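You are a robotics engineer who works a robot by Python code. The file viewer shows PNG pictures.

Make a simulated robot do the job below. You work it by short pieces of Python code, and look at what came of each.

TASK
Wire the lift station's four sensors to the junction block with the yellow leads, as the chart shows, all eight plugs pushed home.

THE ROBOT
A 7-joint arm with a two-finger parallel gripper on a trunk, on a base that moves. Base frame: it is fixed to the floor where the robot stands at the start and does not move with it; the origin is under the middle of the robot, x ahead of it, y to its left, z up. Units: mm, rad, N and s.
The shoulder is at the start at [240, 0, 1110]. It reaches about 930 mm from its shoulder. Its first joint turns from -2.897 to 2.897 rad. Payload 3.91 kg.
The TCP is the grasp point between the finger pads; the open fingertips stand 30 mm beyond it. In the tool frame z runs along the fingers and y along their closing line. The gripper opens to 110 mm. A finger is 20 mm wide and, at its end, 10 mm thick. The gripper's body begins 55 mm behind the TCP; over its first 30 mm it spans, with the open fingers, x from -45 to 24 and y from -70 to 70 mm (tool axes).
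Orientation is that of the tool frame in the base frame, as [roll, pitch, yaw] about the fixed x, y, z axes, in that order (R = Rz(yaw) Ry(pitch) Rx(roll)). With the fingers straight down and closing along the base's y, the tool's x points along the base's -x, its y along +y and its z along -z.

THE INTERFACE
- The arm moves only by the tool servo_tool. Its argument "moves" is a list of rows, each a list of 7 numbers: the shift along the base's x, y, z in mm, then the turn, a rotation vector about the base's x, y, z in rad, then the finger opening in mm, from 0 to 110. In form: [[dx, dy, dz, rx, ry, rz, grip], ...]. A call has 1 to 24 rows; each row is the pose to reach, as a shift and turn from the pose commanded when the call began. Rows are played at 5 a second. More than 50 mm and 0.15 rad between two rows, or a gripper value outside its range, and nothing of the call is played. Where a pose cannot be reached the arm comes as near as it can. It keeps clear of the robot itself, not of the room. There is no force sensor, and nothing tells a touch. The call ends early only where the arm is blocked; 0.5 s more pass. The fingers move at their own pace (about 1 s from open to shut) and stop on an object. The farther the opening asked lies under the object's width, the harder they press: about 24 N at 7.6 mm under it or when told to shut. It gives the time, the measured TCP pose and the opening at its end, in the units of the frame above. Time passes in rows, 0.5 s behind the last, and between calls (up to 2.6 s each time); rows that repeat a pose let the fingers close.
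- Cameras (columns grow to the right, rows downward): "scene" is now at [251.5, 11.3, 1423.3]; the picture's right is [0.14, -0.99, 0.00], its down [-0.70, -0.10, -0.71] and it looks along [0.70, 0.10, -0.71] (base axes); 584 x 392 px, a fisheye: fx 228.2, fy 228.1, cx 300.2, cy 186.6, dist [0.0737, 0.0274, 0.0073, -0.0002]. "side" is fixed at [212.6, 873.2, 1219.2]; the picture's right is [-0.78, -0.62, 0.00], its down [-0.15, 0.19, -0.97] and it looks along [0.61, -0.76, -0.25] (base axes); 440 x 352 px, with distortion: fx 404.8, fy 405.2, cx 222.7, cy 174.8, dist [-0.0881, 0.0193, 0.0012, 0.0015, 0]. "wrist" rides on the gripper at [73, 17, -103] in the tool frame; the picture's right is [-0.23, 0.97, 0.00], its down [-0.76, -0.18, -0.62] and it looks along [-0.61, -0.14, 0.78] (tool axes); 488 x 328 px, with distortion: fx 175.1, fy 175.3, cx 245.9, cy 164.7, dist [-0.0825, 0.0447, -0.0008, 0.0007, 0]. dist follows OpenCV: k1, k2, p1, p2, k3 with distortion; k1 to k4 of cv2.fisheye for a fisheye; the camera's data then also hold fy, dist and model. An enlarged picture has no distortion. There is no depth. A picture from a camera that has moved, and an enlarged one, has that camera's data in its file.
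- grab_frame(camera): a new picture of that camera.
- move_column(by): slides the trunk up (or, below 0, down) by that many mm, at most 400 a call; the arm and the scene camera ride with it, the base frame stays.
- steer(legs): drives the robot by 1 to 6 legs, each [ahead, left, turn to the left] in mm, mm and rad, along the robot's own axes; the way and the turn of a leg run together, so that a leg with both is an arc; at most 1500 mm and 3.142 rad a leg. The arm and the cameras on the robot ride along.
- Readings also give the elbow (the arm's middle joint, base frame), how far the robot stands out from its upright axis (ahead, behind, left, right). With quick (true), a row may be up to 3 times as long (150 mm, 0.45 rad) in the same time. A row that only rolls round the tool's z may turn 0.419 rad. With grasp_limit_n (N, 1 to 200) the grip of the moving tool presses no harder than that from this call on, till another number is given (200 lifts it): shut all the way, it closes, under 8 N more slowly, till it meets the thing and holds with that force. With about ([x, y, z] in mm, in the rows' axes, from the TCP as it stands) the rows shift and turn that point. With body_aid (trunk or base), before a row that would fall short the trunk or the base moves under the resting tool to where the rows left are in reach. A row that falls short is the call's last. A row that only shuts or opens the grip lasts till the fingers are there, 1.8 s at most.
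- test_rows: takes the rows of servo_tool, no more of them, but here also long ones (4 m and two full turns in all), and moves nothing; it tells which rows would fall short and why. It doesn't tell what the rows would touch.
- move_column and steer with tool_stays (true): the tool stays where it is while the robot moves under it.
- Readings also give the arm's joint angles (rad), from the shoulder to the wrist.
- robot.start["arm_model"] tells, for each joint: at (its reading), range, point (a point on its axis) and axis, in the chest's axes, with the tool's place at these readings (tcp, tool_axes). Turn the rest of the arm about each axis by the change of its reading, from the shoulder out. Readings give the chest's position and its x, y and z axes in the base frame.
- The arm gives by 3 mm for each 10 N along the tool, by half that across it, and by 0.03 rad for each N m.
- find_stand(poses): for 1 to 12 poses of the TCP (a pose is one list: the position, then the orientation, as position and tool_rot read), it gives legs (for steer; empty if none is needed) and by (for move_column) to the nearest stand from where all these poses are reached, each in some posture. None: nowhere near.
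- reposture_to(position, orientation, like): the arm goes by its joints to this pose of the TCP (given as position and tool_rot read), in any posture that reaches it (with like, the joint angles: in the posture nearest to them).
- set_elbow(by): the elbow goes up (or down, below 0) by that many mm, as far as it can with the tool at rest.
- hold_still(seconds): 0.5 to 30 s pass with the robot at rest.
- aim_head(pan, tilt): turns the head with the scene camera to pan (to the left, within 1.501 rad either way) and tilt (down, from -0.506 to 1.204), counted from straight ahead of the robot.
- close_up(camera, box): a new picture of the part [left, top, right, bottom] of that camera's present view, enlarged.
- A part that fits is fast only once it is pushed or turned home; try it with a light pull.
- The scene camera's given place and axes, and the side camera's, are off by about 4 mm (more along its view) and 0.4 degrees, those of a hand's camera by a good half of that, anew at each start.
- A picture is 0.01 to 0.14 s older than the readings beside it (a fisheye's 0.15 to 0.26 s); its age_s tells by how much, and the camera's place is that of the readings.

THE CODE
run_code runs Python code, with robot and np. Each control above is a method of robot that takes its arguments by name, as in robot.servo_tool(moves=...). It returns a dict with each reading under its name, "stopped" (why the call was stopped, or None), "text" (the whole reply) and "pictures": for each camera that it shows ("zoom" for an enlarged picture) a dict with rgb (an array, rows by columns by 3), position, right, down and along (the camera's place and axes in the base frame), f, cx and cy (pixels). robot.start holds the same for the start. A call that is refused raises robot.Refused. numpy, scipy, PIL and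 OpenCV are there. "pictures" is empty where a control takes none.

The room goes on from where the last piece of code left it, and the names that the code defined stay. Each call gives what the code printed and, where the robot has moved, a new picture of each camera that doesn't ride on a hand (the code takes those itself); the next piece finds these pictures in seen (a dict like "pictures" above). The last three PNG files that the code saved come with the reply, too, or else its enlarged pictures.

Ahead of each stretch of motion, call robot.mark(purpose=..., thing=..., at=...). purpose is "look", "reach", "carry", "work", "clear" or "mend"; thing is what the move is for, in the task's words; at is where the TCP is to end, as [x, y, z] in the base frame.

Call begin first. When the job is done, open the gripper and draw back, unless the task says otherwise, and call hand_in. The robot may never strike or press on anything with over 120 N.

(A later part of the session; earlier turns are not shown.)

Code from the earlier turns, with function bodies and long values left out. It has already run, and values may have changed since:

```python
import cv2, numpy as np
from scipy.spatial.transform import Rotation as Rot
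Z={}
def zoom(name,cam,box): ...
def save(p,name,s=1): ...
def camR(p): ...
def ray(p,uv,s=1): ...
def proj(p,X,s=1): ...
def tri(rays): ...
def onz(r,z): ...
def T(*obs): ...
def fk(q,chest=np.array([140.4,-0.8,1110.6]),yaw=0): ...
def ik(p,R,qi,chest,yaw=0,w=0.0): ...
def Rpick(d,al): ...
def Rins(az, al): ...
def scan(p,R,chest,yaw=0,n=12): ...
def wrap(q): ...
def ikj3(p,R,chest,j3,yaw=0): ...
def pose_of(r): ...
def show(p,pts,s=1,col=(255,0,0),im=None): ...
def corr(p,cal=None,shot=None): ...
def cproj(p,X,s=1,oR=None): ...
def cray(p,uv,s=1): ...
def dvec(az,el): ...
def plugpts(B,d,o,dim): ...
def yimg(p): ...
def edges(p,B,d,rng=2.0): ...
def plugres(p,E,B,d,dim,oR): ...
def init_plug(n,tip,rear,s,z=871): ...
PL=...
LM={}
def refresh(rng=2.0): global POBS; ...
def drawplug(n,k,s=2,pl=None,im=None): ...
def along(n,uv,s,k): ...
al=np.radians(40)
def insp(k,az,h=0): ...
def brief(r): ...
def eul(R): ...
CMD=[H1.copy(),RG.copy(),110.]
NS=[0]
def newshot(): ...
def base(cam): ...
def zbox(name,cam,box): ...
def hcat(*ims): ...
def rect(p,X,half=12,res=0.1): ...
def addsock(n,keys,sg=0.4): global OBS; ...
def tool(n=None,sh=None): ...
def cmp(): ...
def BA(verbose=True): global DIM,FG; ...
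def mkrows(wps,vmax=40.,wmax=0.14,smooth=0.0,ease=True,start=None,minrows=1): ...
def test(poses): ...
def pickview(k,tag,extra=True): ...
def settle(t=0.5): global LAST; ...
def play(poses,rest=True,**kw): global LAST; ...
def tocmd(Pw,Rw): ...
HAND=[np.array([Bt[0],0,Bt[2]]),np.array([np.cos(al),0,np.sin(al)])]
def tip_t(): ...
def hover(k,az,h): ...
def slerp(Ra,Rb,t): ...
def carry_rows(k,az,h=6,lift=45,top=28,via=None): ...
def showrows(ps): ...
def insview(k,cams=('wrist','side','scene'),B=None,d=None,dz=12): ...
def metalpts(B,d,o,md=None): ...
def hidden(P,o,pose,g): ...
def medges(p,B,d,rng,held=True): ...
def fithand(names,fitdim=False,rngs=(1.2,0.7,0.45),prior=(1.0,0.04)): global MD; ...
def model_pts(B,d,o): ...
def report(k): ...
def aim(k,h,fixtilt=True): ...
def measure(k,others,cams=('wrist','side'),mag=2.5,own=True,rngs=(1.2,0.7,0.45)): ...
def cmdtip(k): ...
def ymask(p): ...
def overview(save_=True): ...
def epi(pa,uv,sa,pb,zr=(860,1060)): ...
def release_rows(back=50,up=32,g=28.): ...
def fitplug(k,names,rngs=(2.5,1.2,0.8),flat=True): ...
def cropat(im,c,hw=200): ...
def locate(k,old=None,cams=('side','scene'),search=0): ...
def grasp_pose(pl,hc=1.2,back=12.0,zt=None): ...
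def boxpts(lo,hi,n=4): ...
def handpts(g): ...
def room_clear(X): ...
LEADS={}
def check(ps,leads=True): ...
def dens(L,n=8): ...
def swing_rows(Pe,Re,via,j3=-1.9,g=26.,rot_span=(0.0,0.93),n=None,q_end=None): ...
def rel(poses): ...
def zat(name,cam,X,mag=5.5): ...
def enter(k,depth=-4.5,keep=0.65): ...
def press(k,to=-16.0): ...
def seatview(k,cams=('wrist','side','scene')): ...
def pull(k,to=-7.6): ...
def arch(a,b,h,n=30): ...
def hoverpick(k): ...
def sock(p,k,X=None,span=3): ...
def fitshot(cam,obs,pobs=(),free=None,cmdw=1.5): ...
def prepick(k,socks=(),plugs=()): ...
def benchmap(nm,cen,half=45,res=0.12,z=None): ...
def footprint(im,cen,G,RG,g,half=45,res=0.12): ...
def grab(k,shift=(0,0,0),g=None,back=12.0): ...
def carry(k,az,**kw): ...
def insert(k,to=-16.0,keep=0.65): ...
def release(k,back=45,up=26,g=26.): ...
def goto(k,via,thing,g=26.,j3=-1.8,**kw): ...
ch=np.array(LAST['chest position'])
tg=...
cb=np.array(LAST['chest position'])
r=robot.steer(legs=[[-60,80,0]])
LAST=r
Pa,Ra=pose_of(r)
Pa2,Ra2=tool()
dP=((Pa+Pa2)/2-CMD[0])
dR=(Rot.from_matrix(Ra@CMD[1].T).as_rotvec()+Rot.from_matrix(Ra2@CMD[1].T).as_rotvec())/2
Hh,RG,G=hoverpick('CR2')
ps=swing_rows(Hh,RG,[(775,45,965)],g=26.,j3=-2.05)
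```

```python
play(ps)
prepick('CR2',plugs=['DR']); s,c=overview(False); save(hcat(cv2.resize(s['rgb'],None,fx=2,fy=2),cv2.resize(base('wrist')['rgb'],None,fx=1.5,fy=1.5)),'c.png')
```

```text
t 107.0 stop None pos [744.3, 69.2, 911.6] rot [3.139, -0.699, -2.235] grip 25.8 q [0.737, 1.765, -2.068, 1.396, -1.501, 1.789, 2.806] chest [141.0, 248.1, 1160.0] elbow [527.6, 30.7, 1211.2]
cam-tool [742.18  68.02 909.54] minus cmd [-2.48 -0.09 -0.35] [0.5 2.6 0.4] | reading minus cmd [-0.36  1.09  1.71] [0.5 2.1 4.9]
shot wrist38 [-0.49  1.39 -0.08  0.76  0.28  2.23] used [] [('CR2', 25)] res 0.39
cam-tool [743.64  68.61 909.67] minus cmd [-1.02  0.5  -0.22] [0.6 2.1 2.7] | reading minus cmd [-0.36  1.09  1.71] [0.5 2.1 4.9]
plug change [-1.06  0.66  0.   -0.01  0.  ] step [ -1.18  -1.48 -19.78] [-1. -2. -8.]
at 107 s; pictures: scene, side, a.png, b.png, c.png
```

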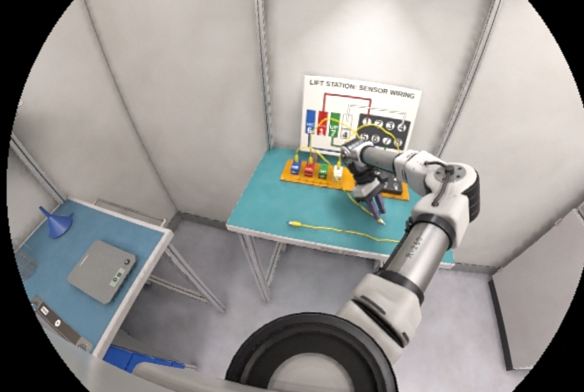

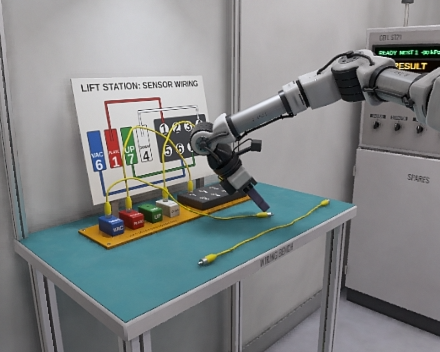

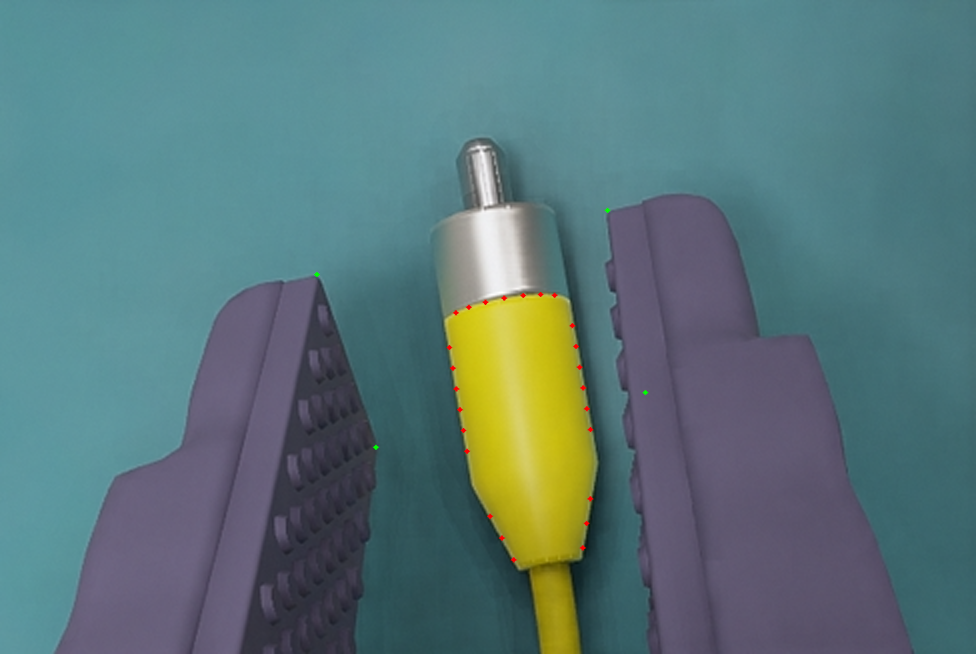

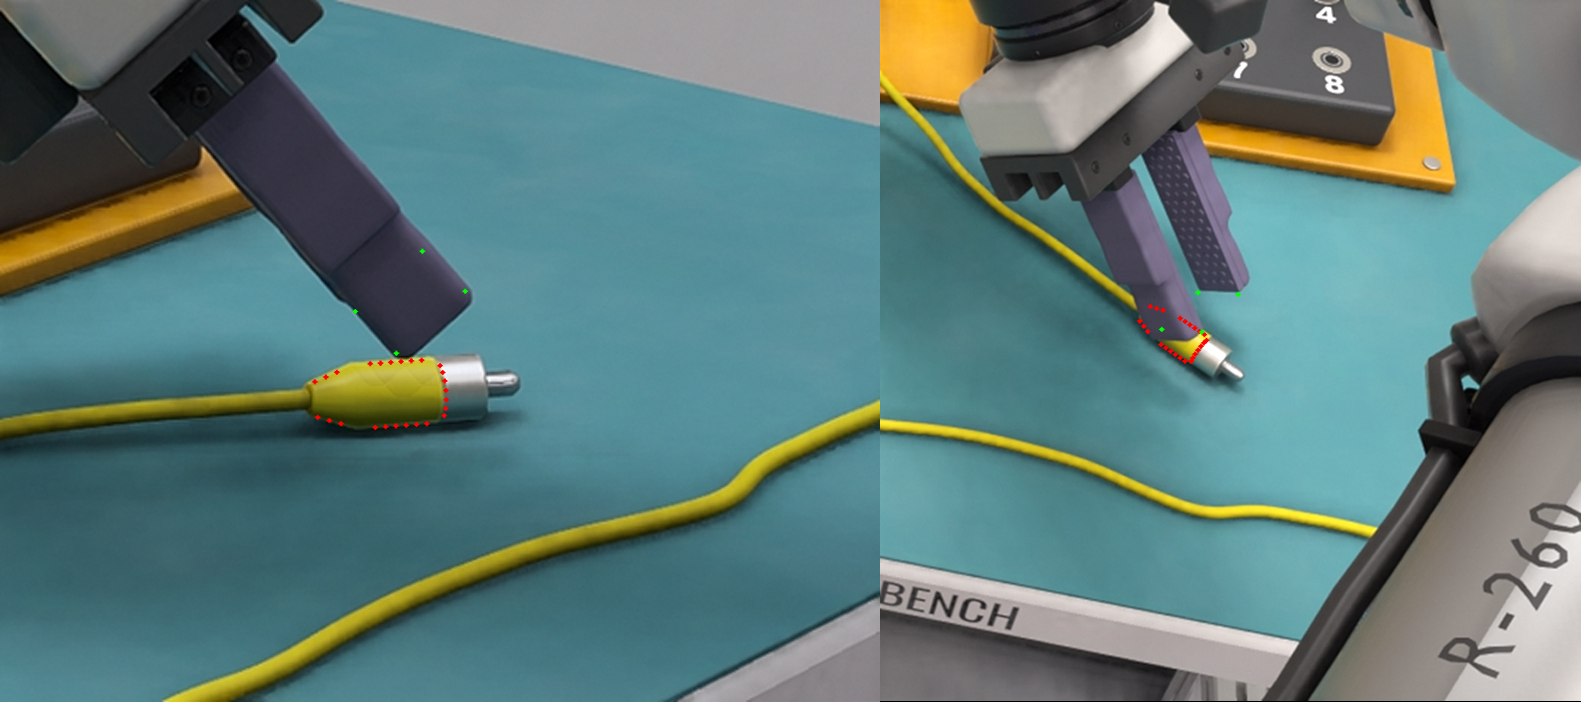

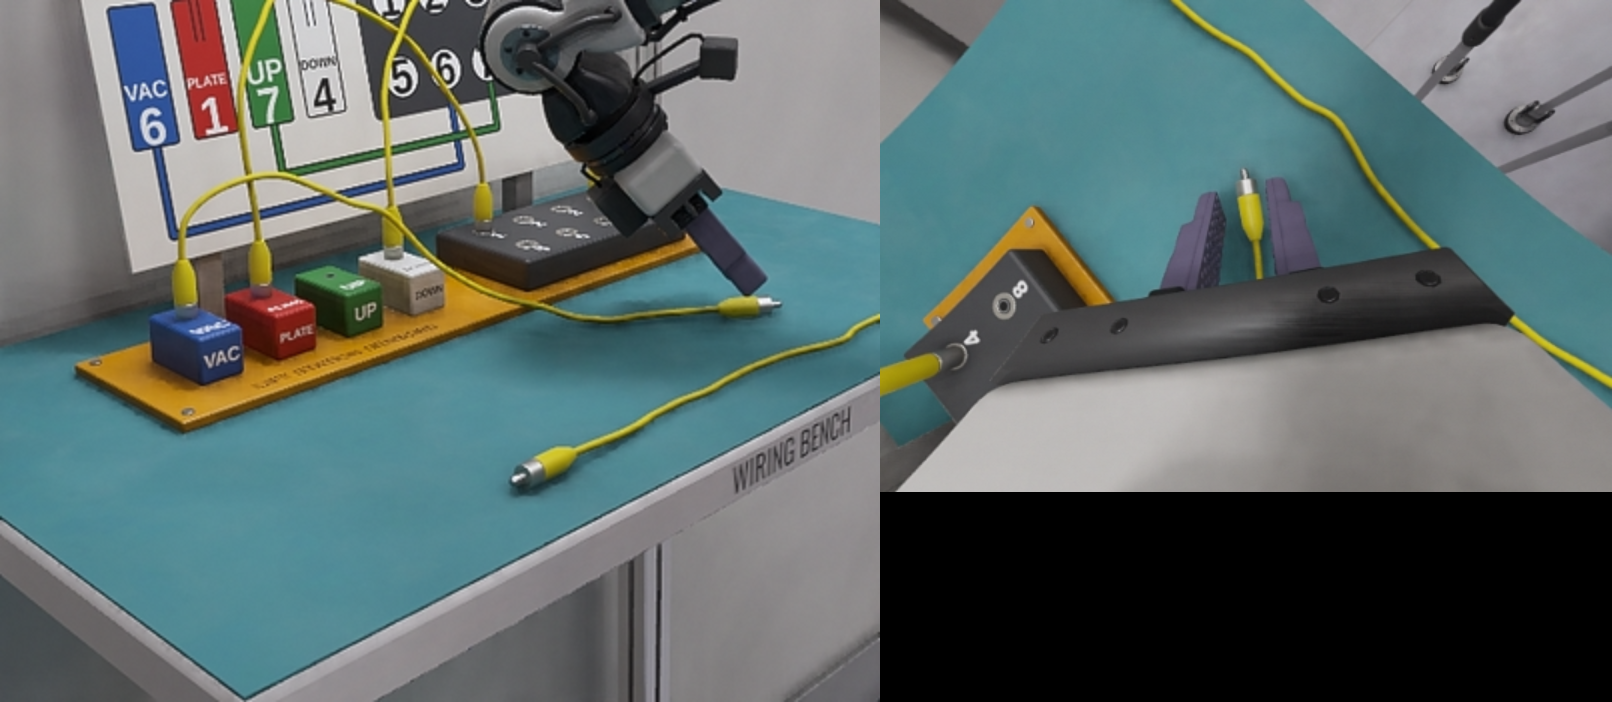

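```python
grab('CR2',shift=(0,0,-0.3))
```

```text
t 109.2 stop None pos [744.2, 66.7, 891.2] rot [3.138, -0.698, -2.245] grip 12.5 q [0.726, 1.731, -2.087, 1.372, -1.515, 1.768, 2.813] chest [141.0, 248.0, 1160.0] elbow [529.7, 31.6, 1199.2]
cam-tool [744.11  66.67 889.95] minus cmd [0.63 0.04 0.14] [0.3 5.8 1.3] | reading minus cmd [0.72 0.07 1.39] [2.4 4.2 2.1]
shot wrist39 [-0.06 -0.13 -0.52  1.34 -0.25  0.21] used [] [] res None
in hand from bench pose [ 3.07  1.45 34.19]
hand [ 3.62  0.19 33.02] [0.702, -0.006, 0.712] change [ 1.02  0.19 -0.38] [-95.  -6.] sd [0.25 0.1  0.62] [8. 5.] n [30] med 0.71 MD [ 6.95 10.09  2.66 19.71]
at 109 s; pictures: scene, side, a.png, b.png
```

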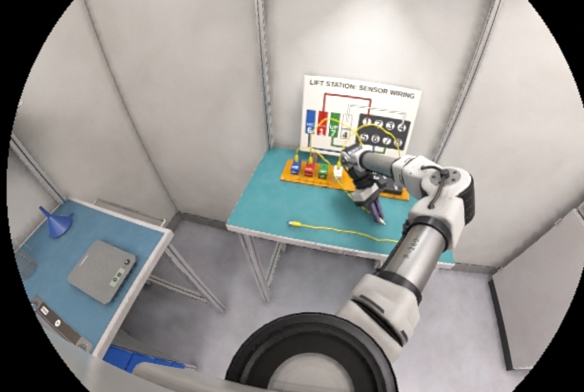

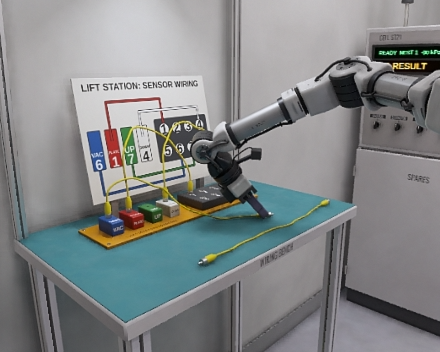

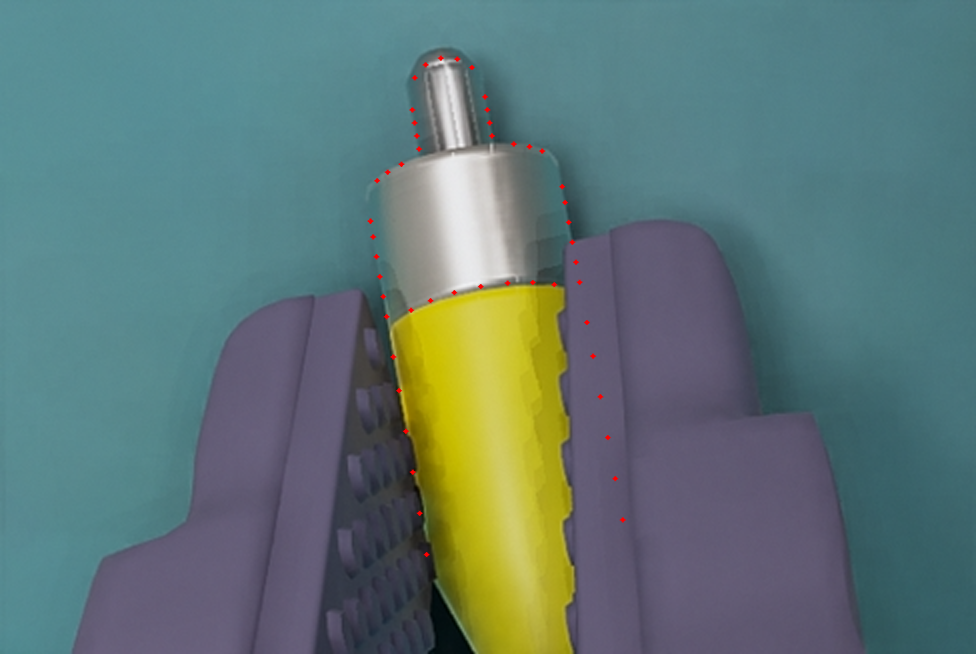

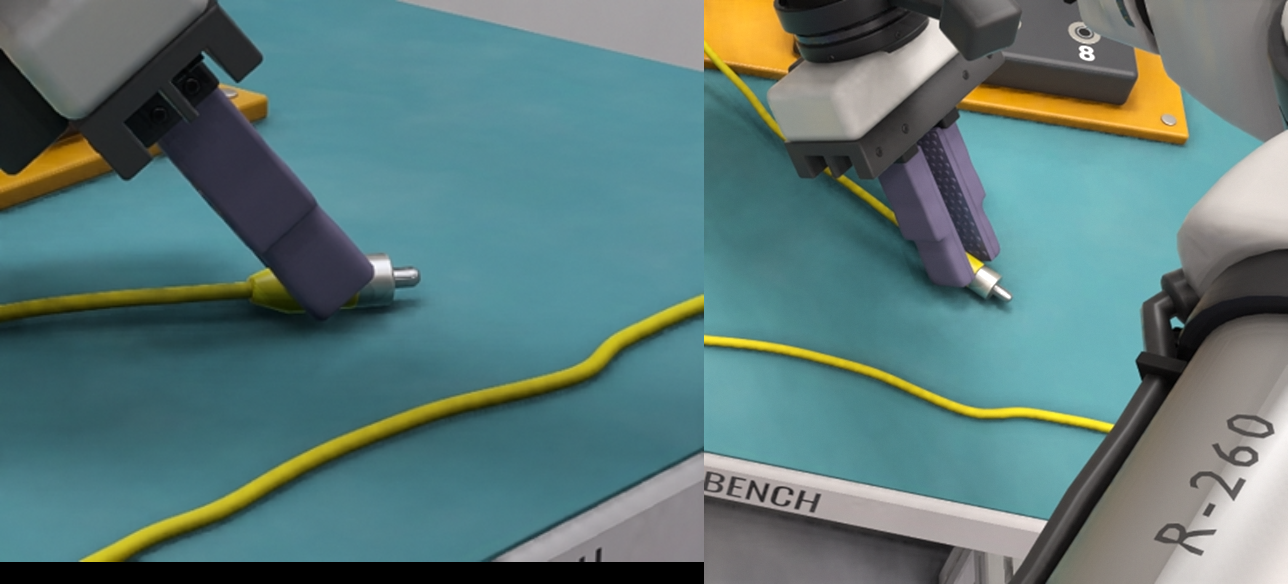

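```python
d=np.array([np.cos(al),0,np.sin(al)]); HAND[:]=[np.array([3.6,0,33.4]),d]
n=NS[0]; fithand(['w%d_h'%n],rngs=(0.6,0.45,0.35),prior=(0.6,0.008))
P,R=tool(); p=Z['w%d_h'%n]; B=P+R@HAND[0]; i1=show(p,cproj(p,model_pts(B,R@HAND[1],corr(p)[0]),1.5),1.5)
p=Z['s%d_h'%n]; i2=show(p,cproj(p,model_pts(B,R@HAND[1],corr(p)[0]),4),4); save(hcat(i1,cropat(i2,cproj(p,B,4)[0],300)),'a.png')
LEADS.pop('C',None)
ps=carry_rows('6',45,h=5,top=26); check(ps); test(ps)
```

```text
hand [ 3.51  0.08 33.79] [0.756, 0.004, 0.655] change [-0.09  0.08  0.39] [-16.   4.] sd [0.2  0.07 0.5 ] [7. 4.] n [29] med 0.25 MD [ 6.95 10.09  2.66 19.71]
clear {'fing/bench': (13, 0), 'fing/block': (22, 14), 'body/B': (29, 14)}
rows 15 max step [21.822, 0.127]
every row is in reach
at 109 s; pictures: scene, side, a.png
```

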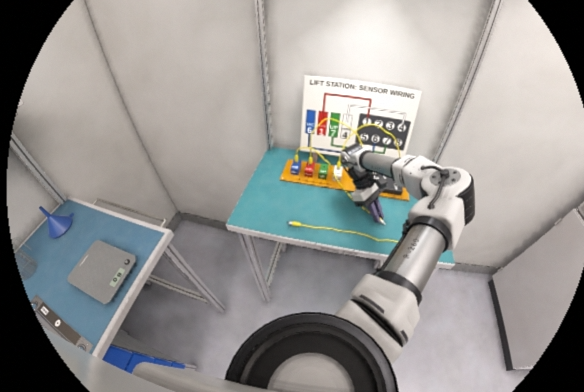

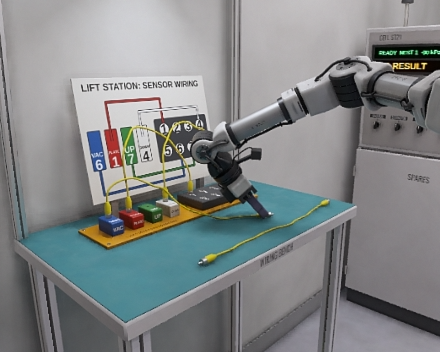

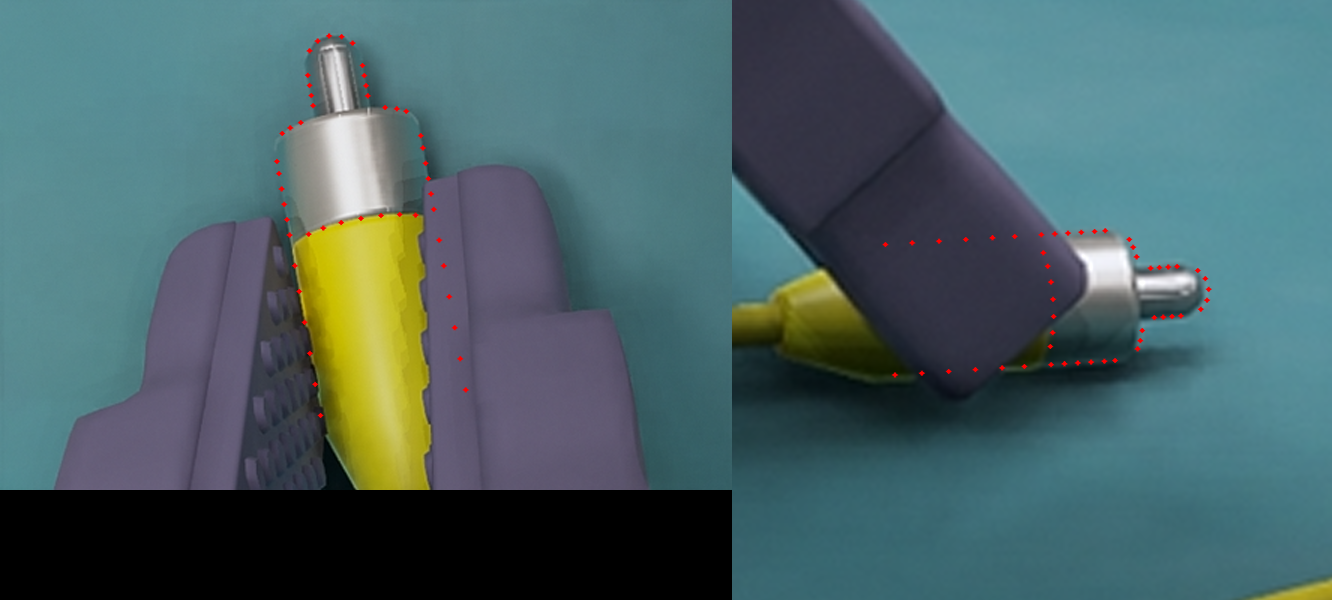

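```python
if carry('6',35,h=5,top=26) is None:
    measure('6',['5','2','3','7'],rngs=(1.2,0.7,0.45)); save(base('wrist'),'b.png',1.6); save(zbox('tmp','side',[80,100,320,292]),'c.png',2)
```

```text
clear {'fing/bench': (13, 0), 'fing/block': (22, 14)}
rows 15 max step [21.519, 0.128]
every row is in reach
t 113.1 stop None pos [874.0, 48.7, 945.0] rot [-3.14, 0.858, -2.526] grip 12.5 q [1.246, 1.356, -1.536, 1.445, -1.351, 0.815, 2.546] chest [141.0, 248.0, 1160.0] elbow [384.1, -75.5, 1086.8]
cam-tool [873.06  49.06 942.17] minus cmd [ 0.26  0.64 -0.63] [-0.   2.8  1.6] | reading minus cmd [1.2  0.28 2.2 ] [3.1 0.9 3.5]
shot wrist40 [-0.9   2.06  0.06  2.05 -1.12 -0.34] used ['6', '5', '2', '3', '7'] [] res 0.77
cam-tool [873.74  48.13 944.32] minus cmd [ 0.94 -0.29  1.52] [1.3 1.  2.4] | reading minus cmd [1.2  0.28 2.2 ] [3.1 0.9 3.5]
hand [ 3.28  0.23 34.07] [0.763, 0.01, 0.646] change [-0.23  0.15  0.28] [11.  6.] sd [0.03 0.06 0.06] [4. 4.] n [29, 33] med 0.26 MD [ 6.95 10.09  2.66 19.71]
tip minus socket [0.83 0.1  6.51] axis [-0.013, -0.001, -1.0]
at 113 s; pictures: scene, side, a.png, b.png, c.png
```

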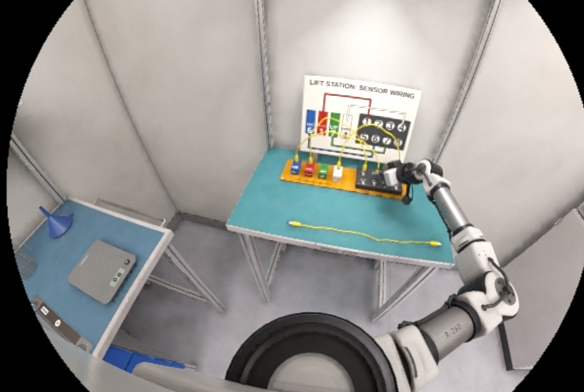

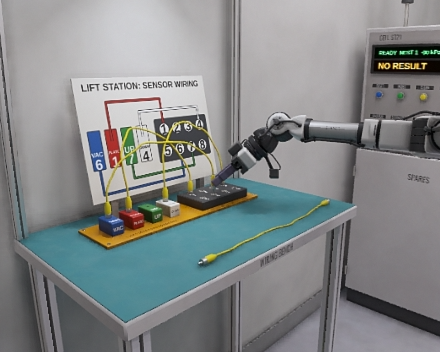

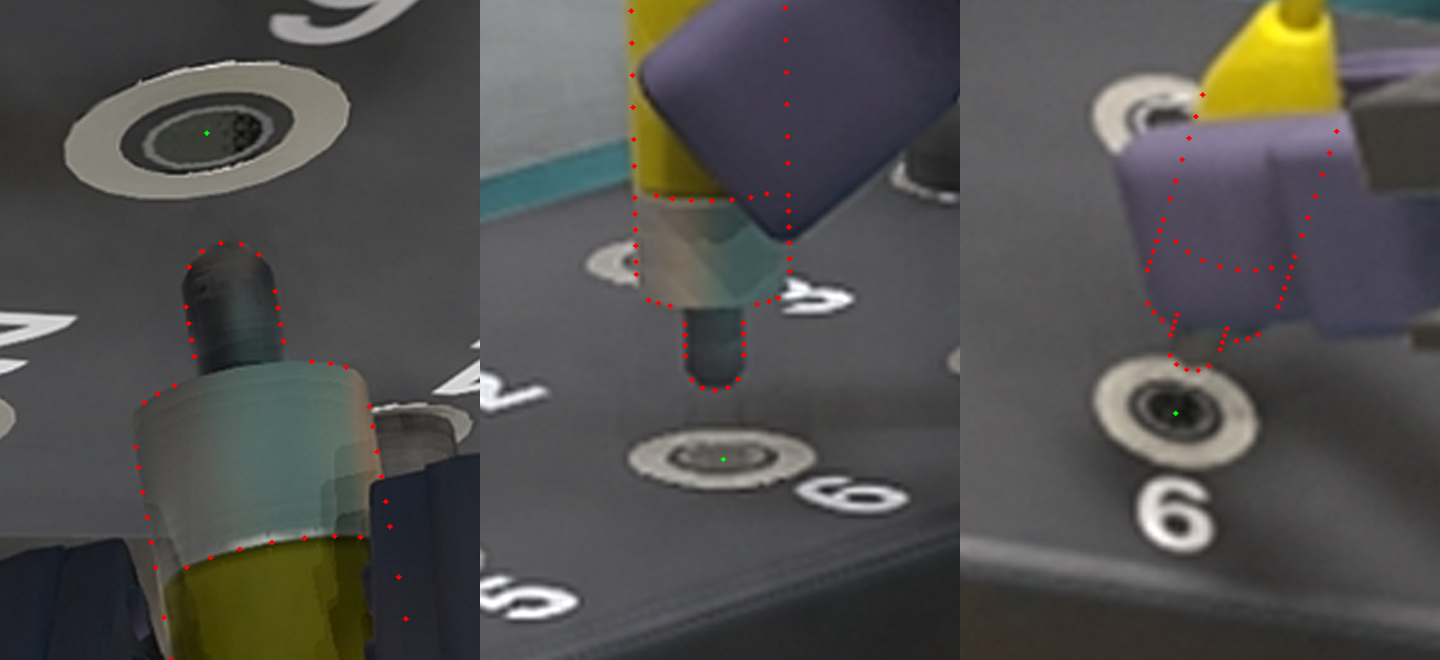

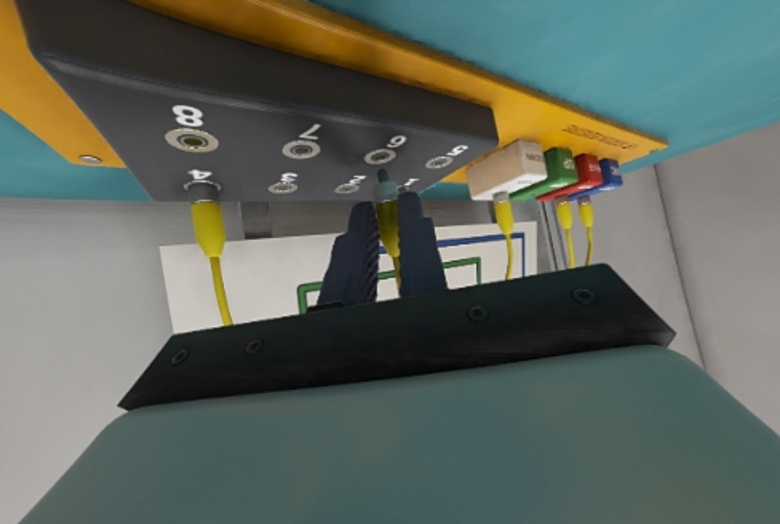

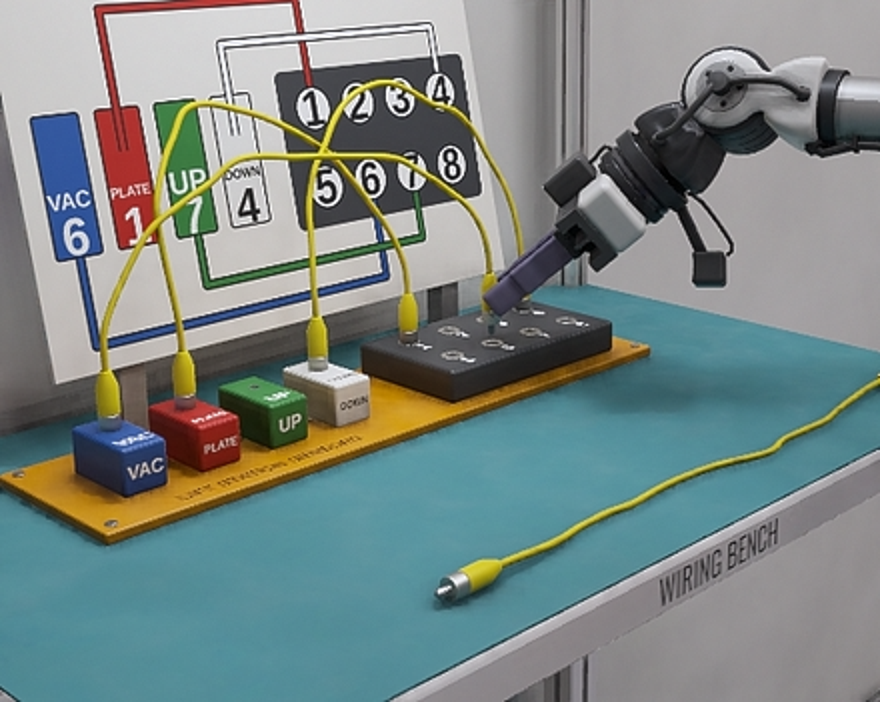

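```python
insert('6',to=-16.4); seatview('6',('wrist','side'))
```

```text
t 116.0 stop None pos [871.5, 48.4, 928.0] rot [-3.122, 0.877, -2.512] grip 12.5 q [1.257, 1.321, -1.552, 1.445, -1.363, 0.78, 2.512] chest [140.3, 247.7, 1160.7] elbow [382.9, -75.0, 1068.3]
cam-tool [871.97  47.33 926.86] minus cmd [ 0.29 -0.9   5.72] [ 3.6 -9.3  4.5] | reading minus cmd [-0.18  0.17  6.86] [ 4.1 -8.   3.8]
commanded tip [ -0.56   0.12 -16.4 ]
shot wrist41 [ 0.69  0.48  0.02 -0.27  0.25 -0.51] used [] [] res None
at 116 s; pictures: scene, side, a.png
```

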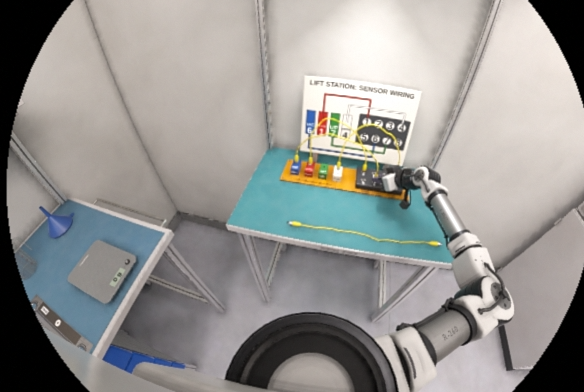

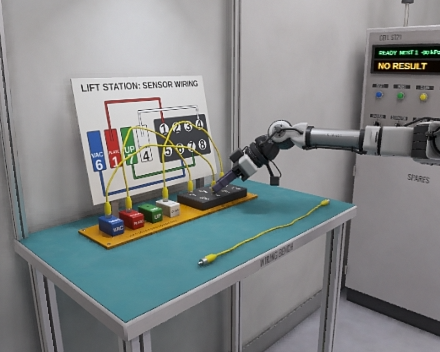

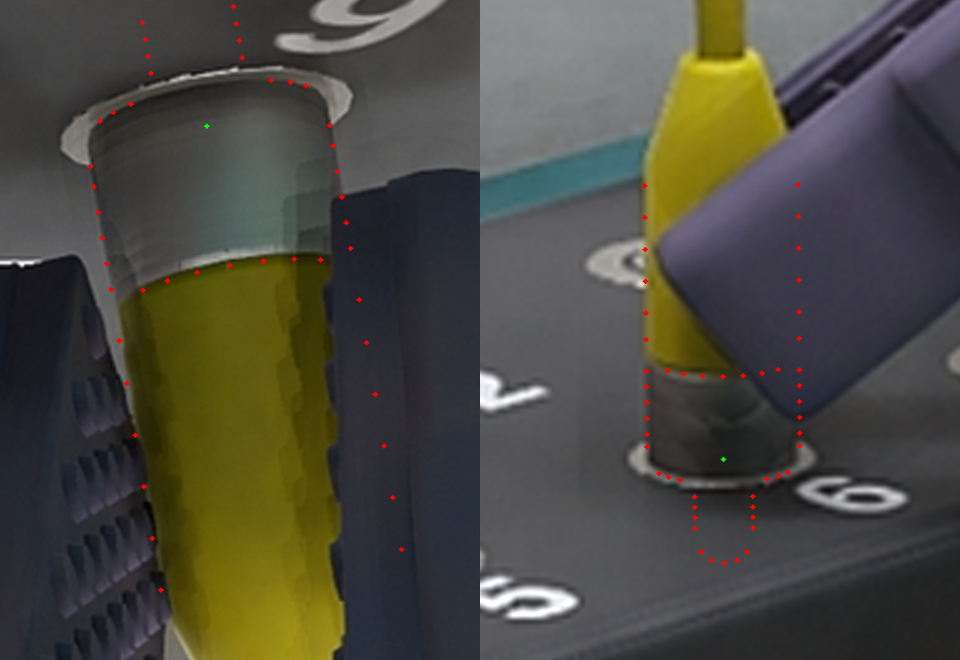

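```python
pull('6',to=-7.8); fitshot('wrist',[],cmdw=50); seatview('6',('wrist','side'))
PL['DR2']=PL['DR'].copy(); save(locate('DR2'),'b.png')
```

```text
t 117.3 stop None pos [872.0, 48.7, 928.5] rot [-3.123, 0.862, -2.515] grip 12.5 q [1.253, 1.333, -1.555, 1.449, -1.367, 0.787, 2.527] chest [141.3, 246.7, 1159.2] elbow [384.1, -75.8, 1076.3]
cam-tool [871.74  48.73 926.63] minus cmd [ 0.06  0.5  -3.11] [-6.2  3.7  2.8] | reading minus cmd [ 0.32  0.47 -1.24] [-4.2  4.5  1.6]
commanded tip [-0.56  0.12 -7.8 ]
shot wrist42 [ 0.1   0.91  0.07  0.38  0.5  -1.08] used [] [] res None
DR2 [ 653.11 -141.08  866.17] [-1.61, -0.04] moved [-0.18  0.23 -0.09] n {'s42_DR2': 25, 'c42_DR2': 25} med 0.24
at 117 s; pictures: scene, side, a.png, b.png
```

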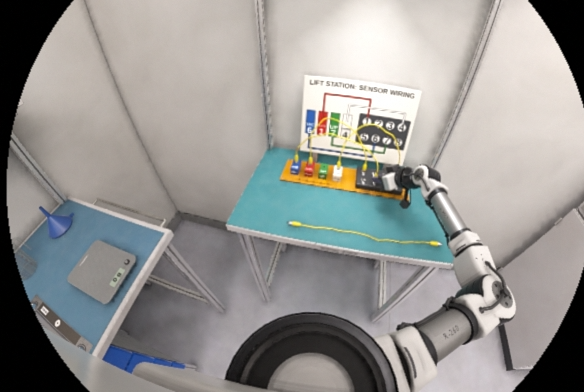

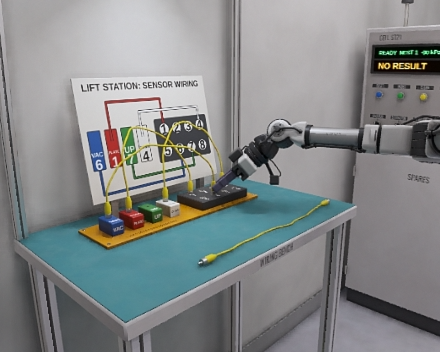

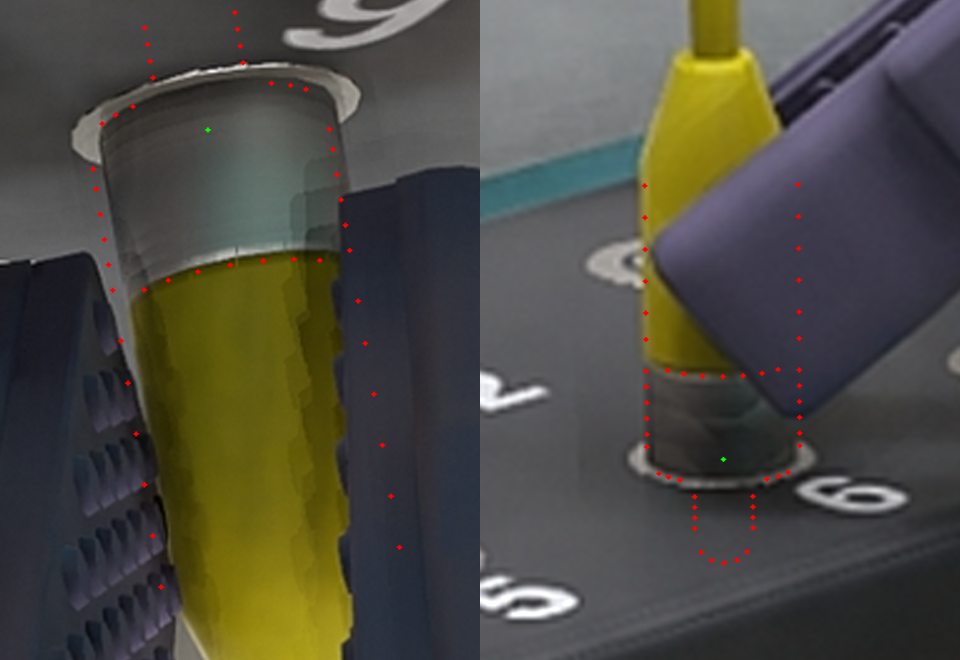

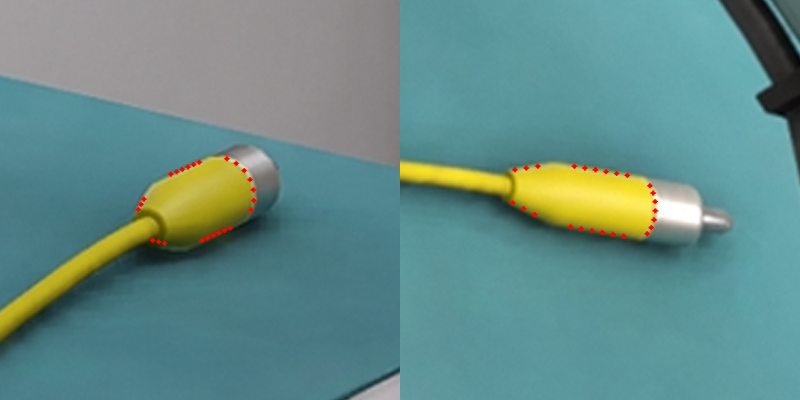

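```python
release('6',back=45,up=30)
LEADS['C']=arch('VAC','6',115)
if goto('DR2',[(765,-30,972),(680,-95,950)],'right plug of the last yellow lead',j3=-2.0) is None:
    prepick('DR2'); save(zbox('tmp','side',[80,100,340,308]),'c.png',2)
```

```text
t 119.1 stop None pos [834.0, 23.1, 960.1] rot [-3.115, 0.869, -2.506] grip 26.3 q [1.375, 1.365, -1.531, 1.552, -1.332, 0.834, 2.52] chest [140.9, 246.9, 1159.3] elbow [343.8, -93.7, 1088.9]
cam-tool [834.95  21.35 959.72] minus cmd [ 0.37 -1.41 -0.03] [-4.5 -1.5  0.2] | reading minus cmd [-0.57  0.33  0.36] [-4.3 -4.2  4.5]
q end [ 1.34  1.8  -2.    1.86 -2.07  1.49  2.23]
turn 1.77 way 252.0
clear {'fing/bench': (21, 13)}
rows 14 max step [22.473, 0.139]
every row is in reach
t 122.8 stop None pos [653.3, -113.5, 909.4] rot [3.141, -0.699, -1.609] grip 26.3 q [1.304, 1.869, -2.072, 1.868, -2.014, 1.417, 2.267] chest [141.8, 247.8, 1161.2] elbow [360.6, -81.3, 1251.3]
cam-tool [ 653.52 -115.11  908.27] minus cmd [-0.6   0.37 -1.62] [-1.3  0.5  1. ] | reading minus cmd [-0.82  1.98 -0.49] [-0.9  0.5  0.6]
shot wrist44 [ 0.09  0.5  -0.45  0.31 -0.06 -0.24] used [] [('DR2', 25)] res 0.4
cam-tool [ 653.48 -114.54  908.7 ] minus cmd [-0.63  0.93 -1.19] [-0.9  0.5  0.8] | reading minus cmd [-0.82  1.98 -0.49] [-0.9  0.5  0.6]
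plug change [ 0.31  0.54  0.   -0.02  0.  ] step [  1.31  -2.41 -18.81] [  1.  -1. -19.]
at 123 s; pictures: scene, side, a.png, b.png, c.png
```

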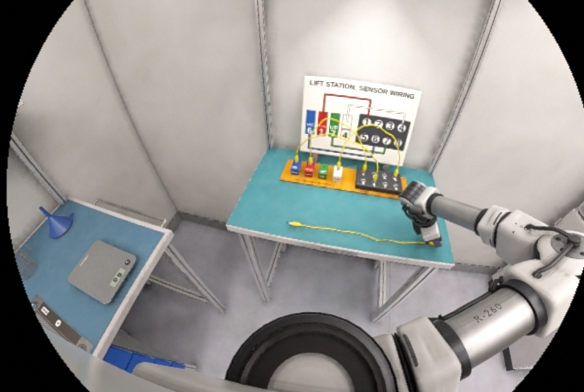

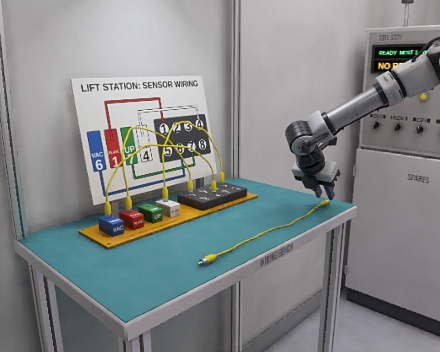

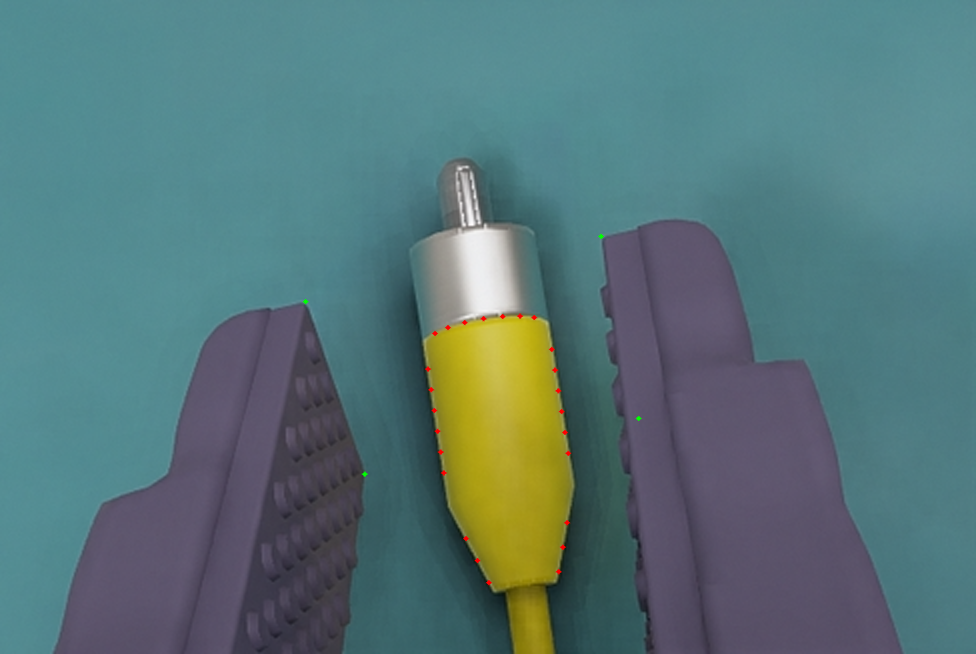

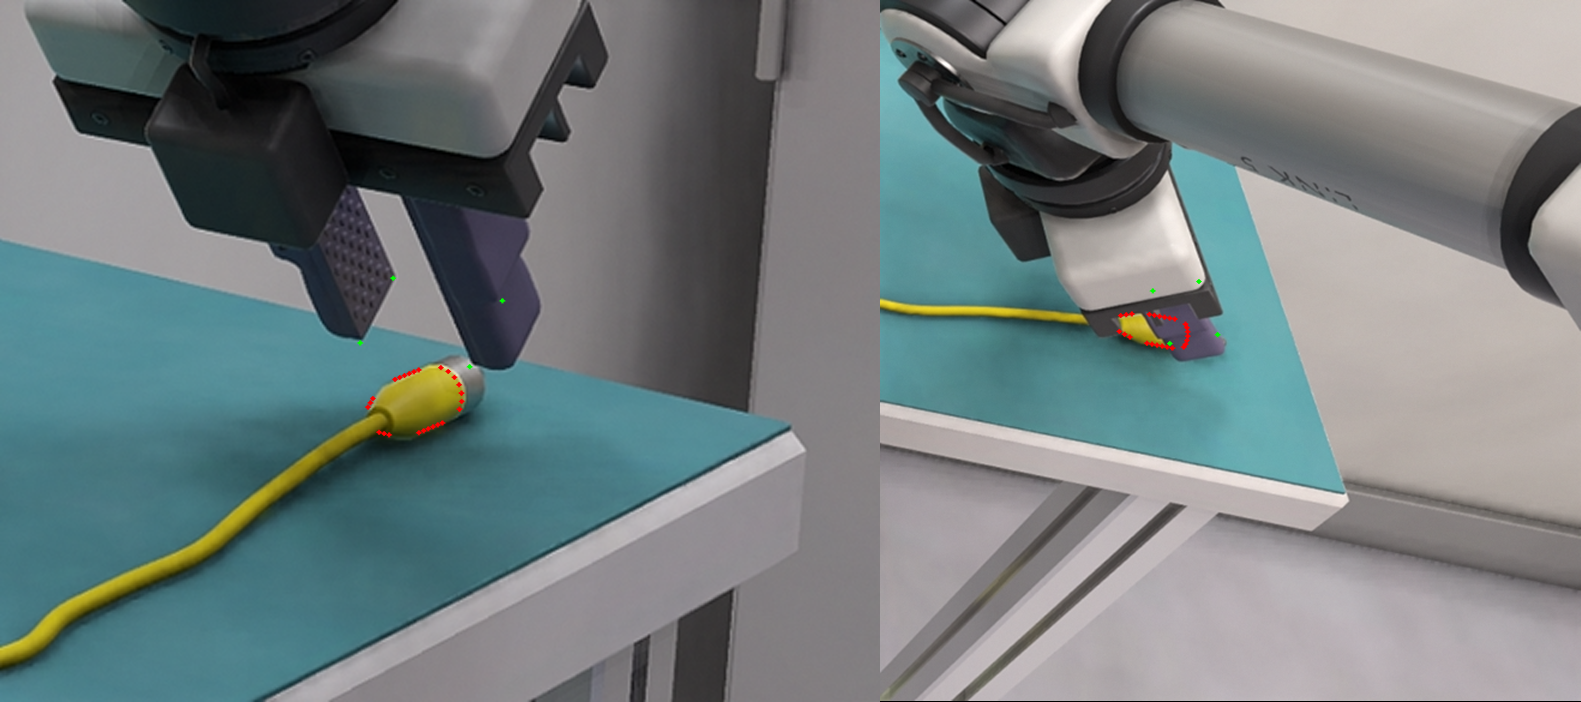

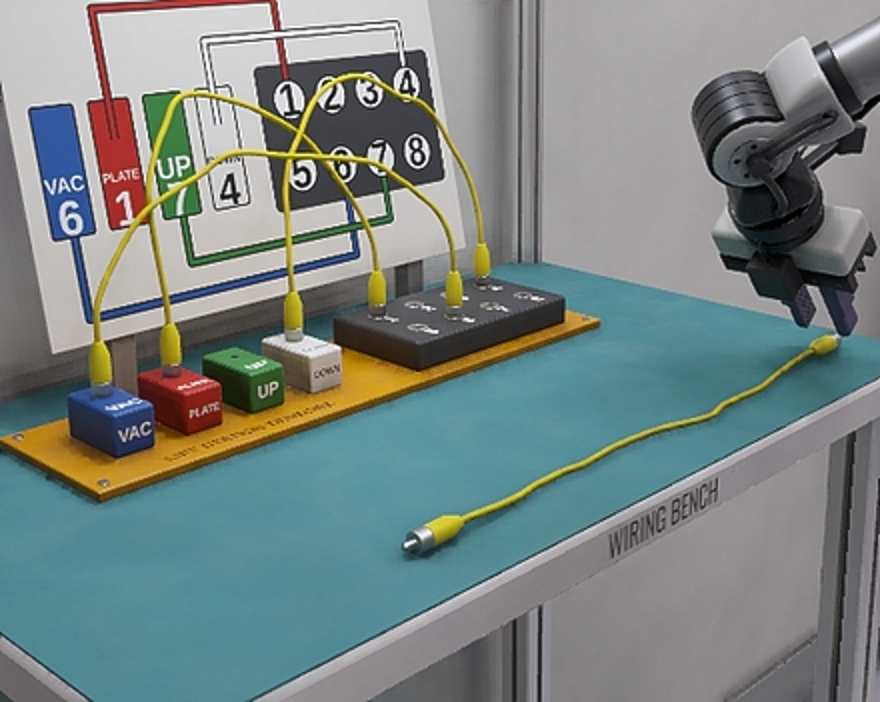

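```python
_fh=fithand
def fithand(names,fitdim=False,rngs=(1.2,0.7,0.45),prior=(1.0,0.04)):
    if len(names)==1: rngs=(1.3,0.6,0.4); prior=(0.8,0.007)
    return _fh(names,fitdim,rngs,prior)
grab('DR2',shift=(0,0,-0.5))
```

```text
t 125.0 stop None pos [655.1, -117.6, 892.7] rot [3.138, -0.699, -1.63] grip 12.8 q [1.285, 1.834, -2.096, 1.829, -2.032, 1.415, 2.285] chest [141.8, 247.8, 1161.2] elbow [370.3, -81.9, 1236.8]
cam-tool [ 655.41 -118.26  891.05] minus cmd [-0.02 -0.37  0.47] [-2.2  2.4 -0.6] | reading minus cmd [-0.33  0.29  2.12] [-1.6  3.3 -2.9]
shot wrist45 [ 0.07  0.28 -0.67  0.07 -0.55 -1.13] used [] [] res None
in hand from bench pose [ 0.95  0.39 34.14]
hand [ 1.23 -0.16 34.51] [0.758, -0.012, 0.652] change [-1.37 -0.16  1.11] [-13. -12.] sd [0.33 0.13 0.82] [10.  4.] n [28] med 0.48 MD [ 6.95 10.09  2.66 19.71]
at 125 s; pictures: scene, side, a.png, b.png
```

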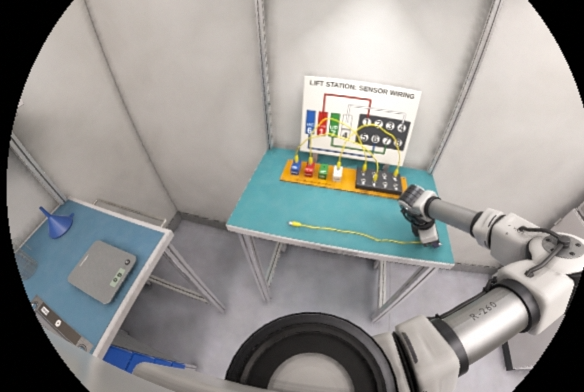

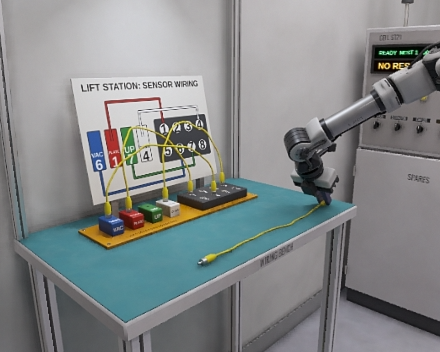

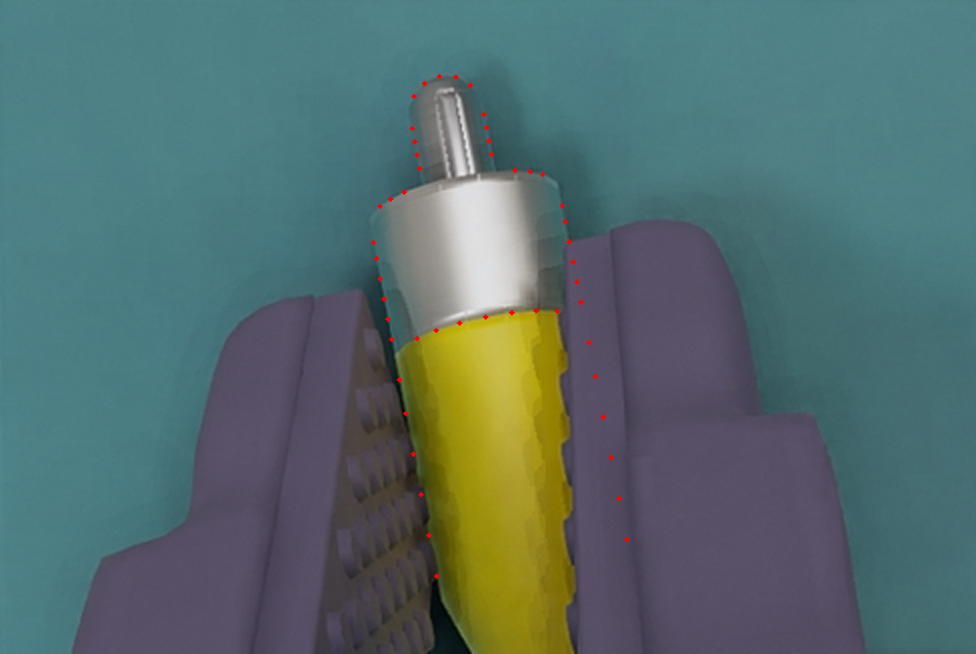

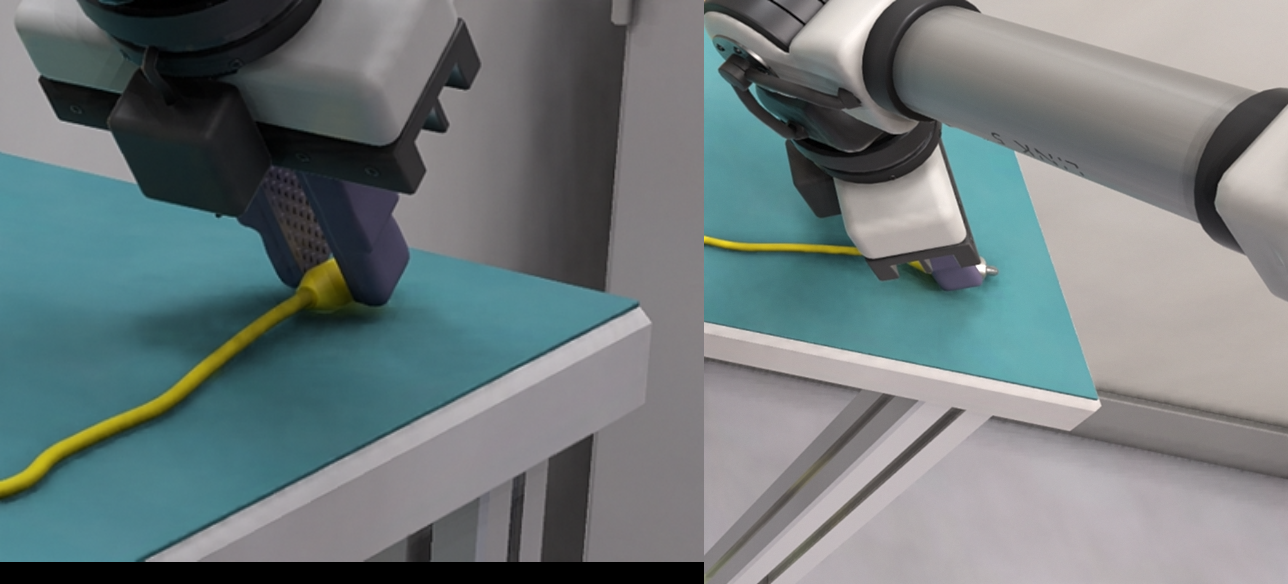

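```python
if carry('7',35,h=5,top=26) is None:
    measure('7',['8','2','3'],rngs=(1.5,0.7,0.45)); save(base('wrist'),'b.png',1.6); save(zbox('tmp','side',[80,100,340,308]),'c.png',2)
```

```text
clear {'fing/bench': (14, 0), 'fing/block': (21, 16), 'fing/C': (27, 16)}
rows 17 max step [26.185, 0.131]
every row is in reach
t 129.3 stop None pos [865.6, 5.0, 943.3] rot [3.12, 0.858, -2.542] grip 12.8 q [1.267, 1.349, -1.515, 1.351, -1.258, 0.874, 2.409] chest [141.8, 247.8, 1161.2] elbow [380.4, -80.4, 1085.9]
cam-tool [866.6    6.62 941.29] minus cmd [-0.97  1.44 -0.19] [-1.   4.8  2.5] | reading minus cmd [-1.97 -0.18  1.83] [0.4 2.6 5.2]
shot wrist46 [-1.57  1.45 -0.37  1.65 -1.26  0.35] used ['7', '8', '3'] [] res 0.8
cam-tool [867.12   4.99 942.67] minus cmd [-0.45 -0.2   1.19] [-0.4  3.1  3.5] | reading minus cmd [-1.97 -0.18  1.83] [0.4 2.6 5.2]
hand [ 1.32 -0.08 34.27] [0.759, -0.014, 0.651] change [ 0.08  0.08 -0.24] [ 2. -1.] sd [0.03 0.06 0.07] [4. 4.] n [27, 35] med 0.31 MD [ 6.95 10.09  2.66 19.71]
tip minus socket [-0.88 -0.26  6.22] axis [-0.004, -0.002, -1.0]
at 129 s; pictures: scene, side, a.png, b.png, c.png
```

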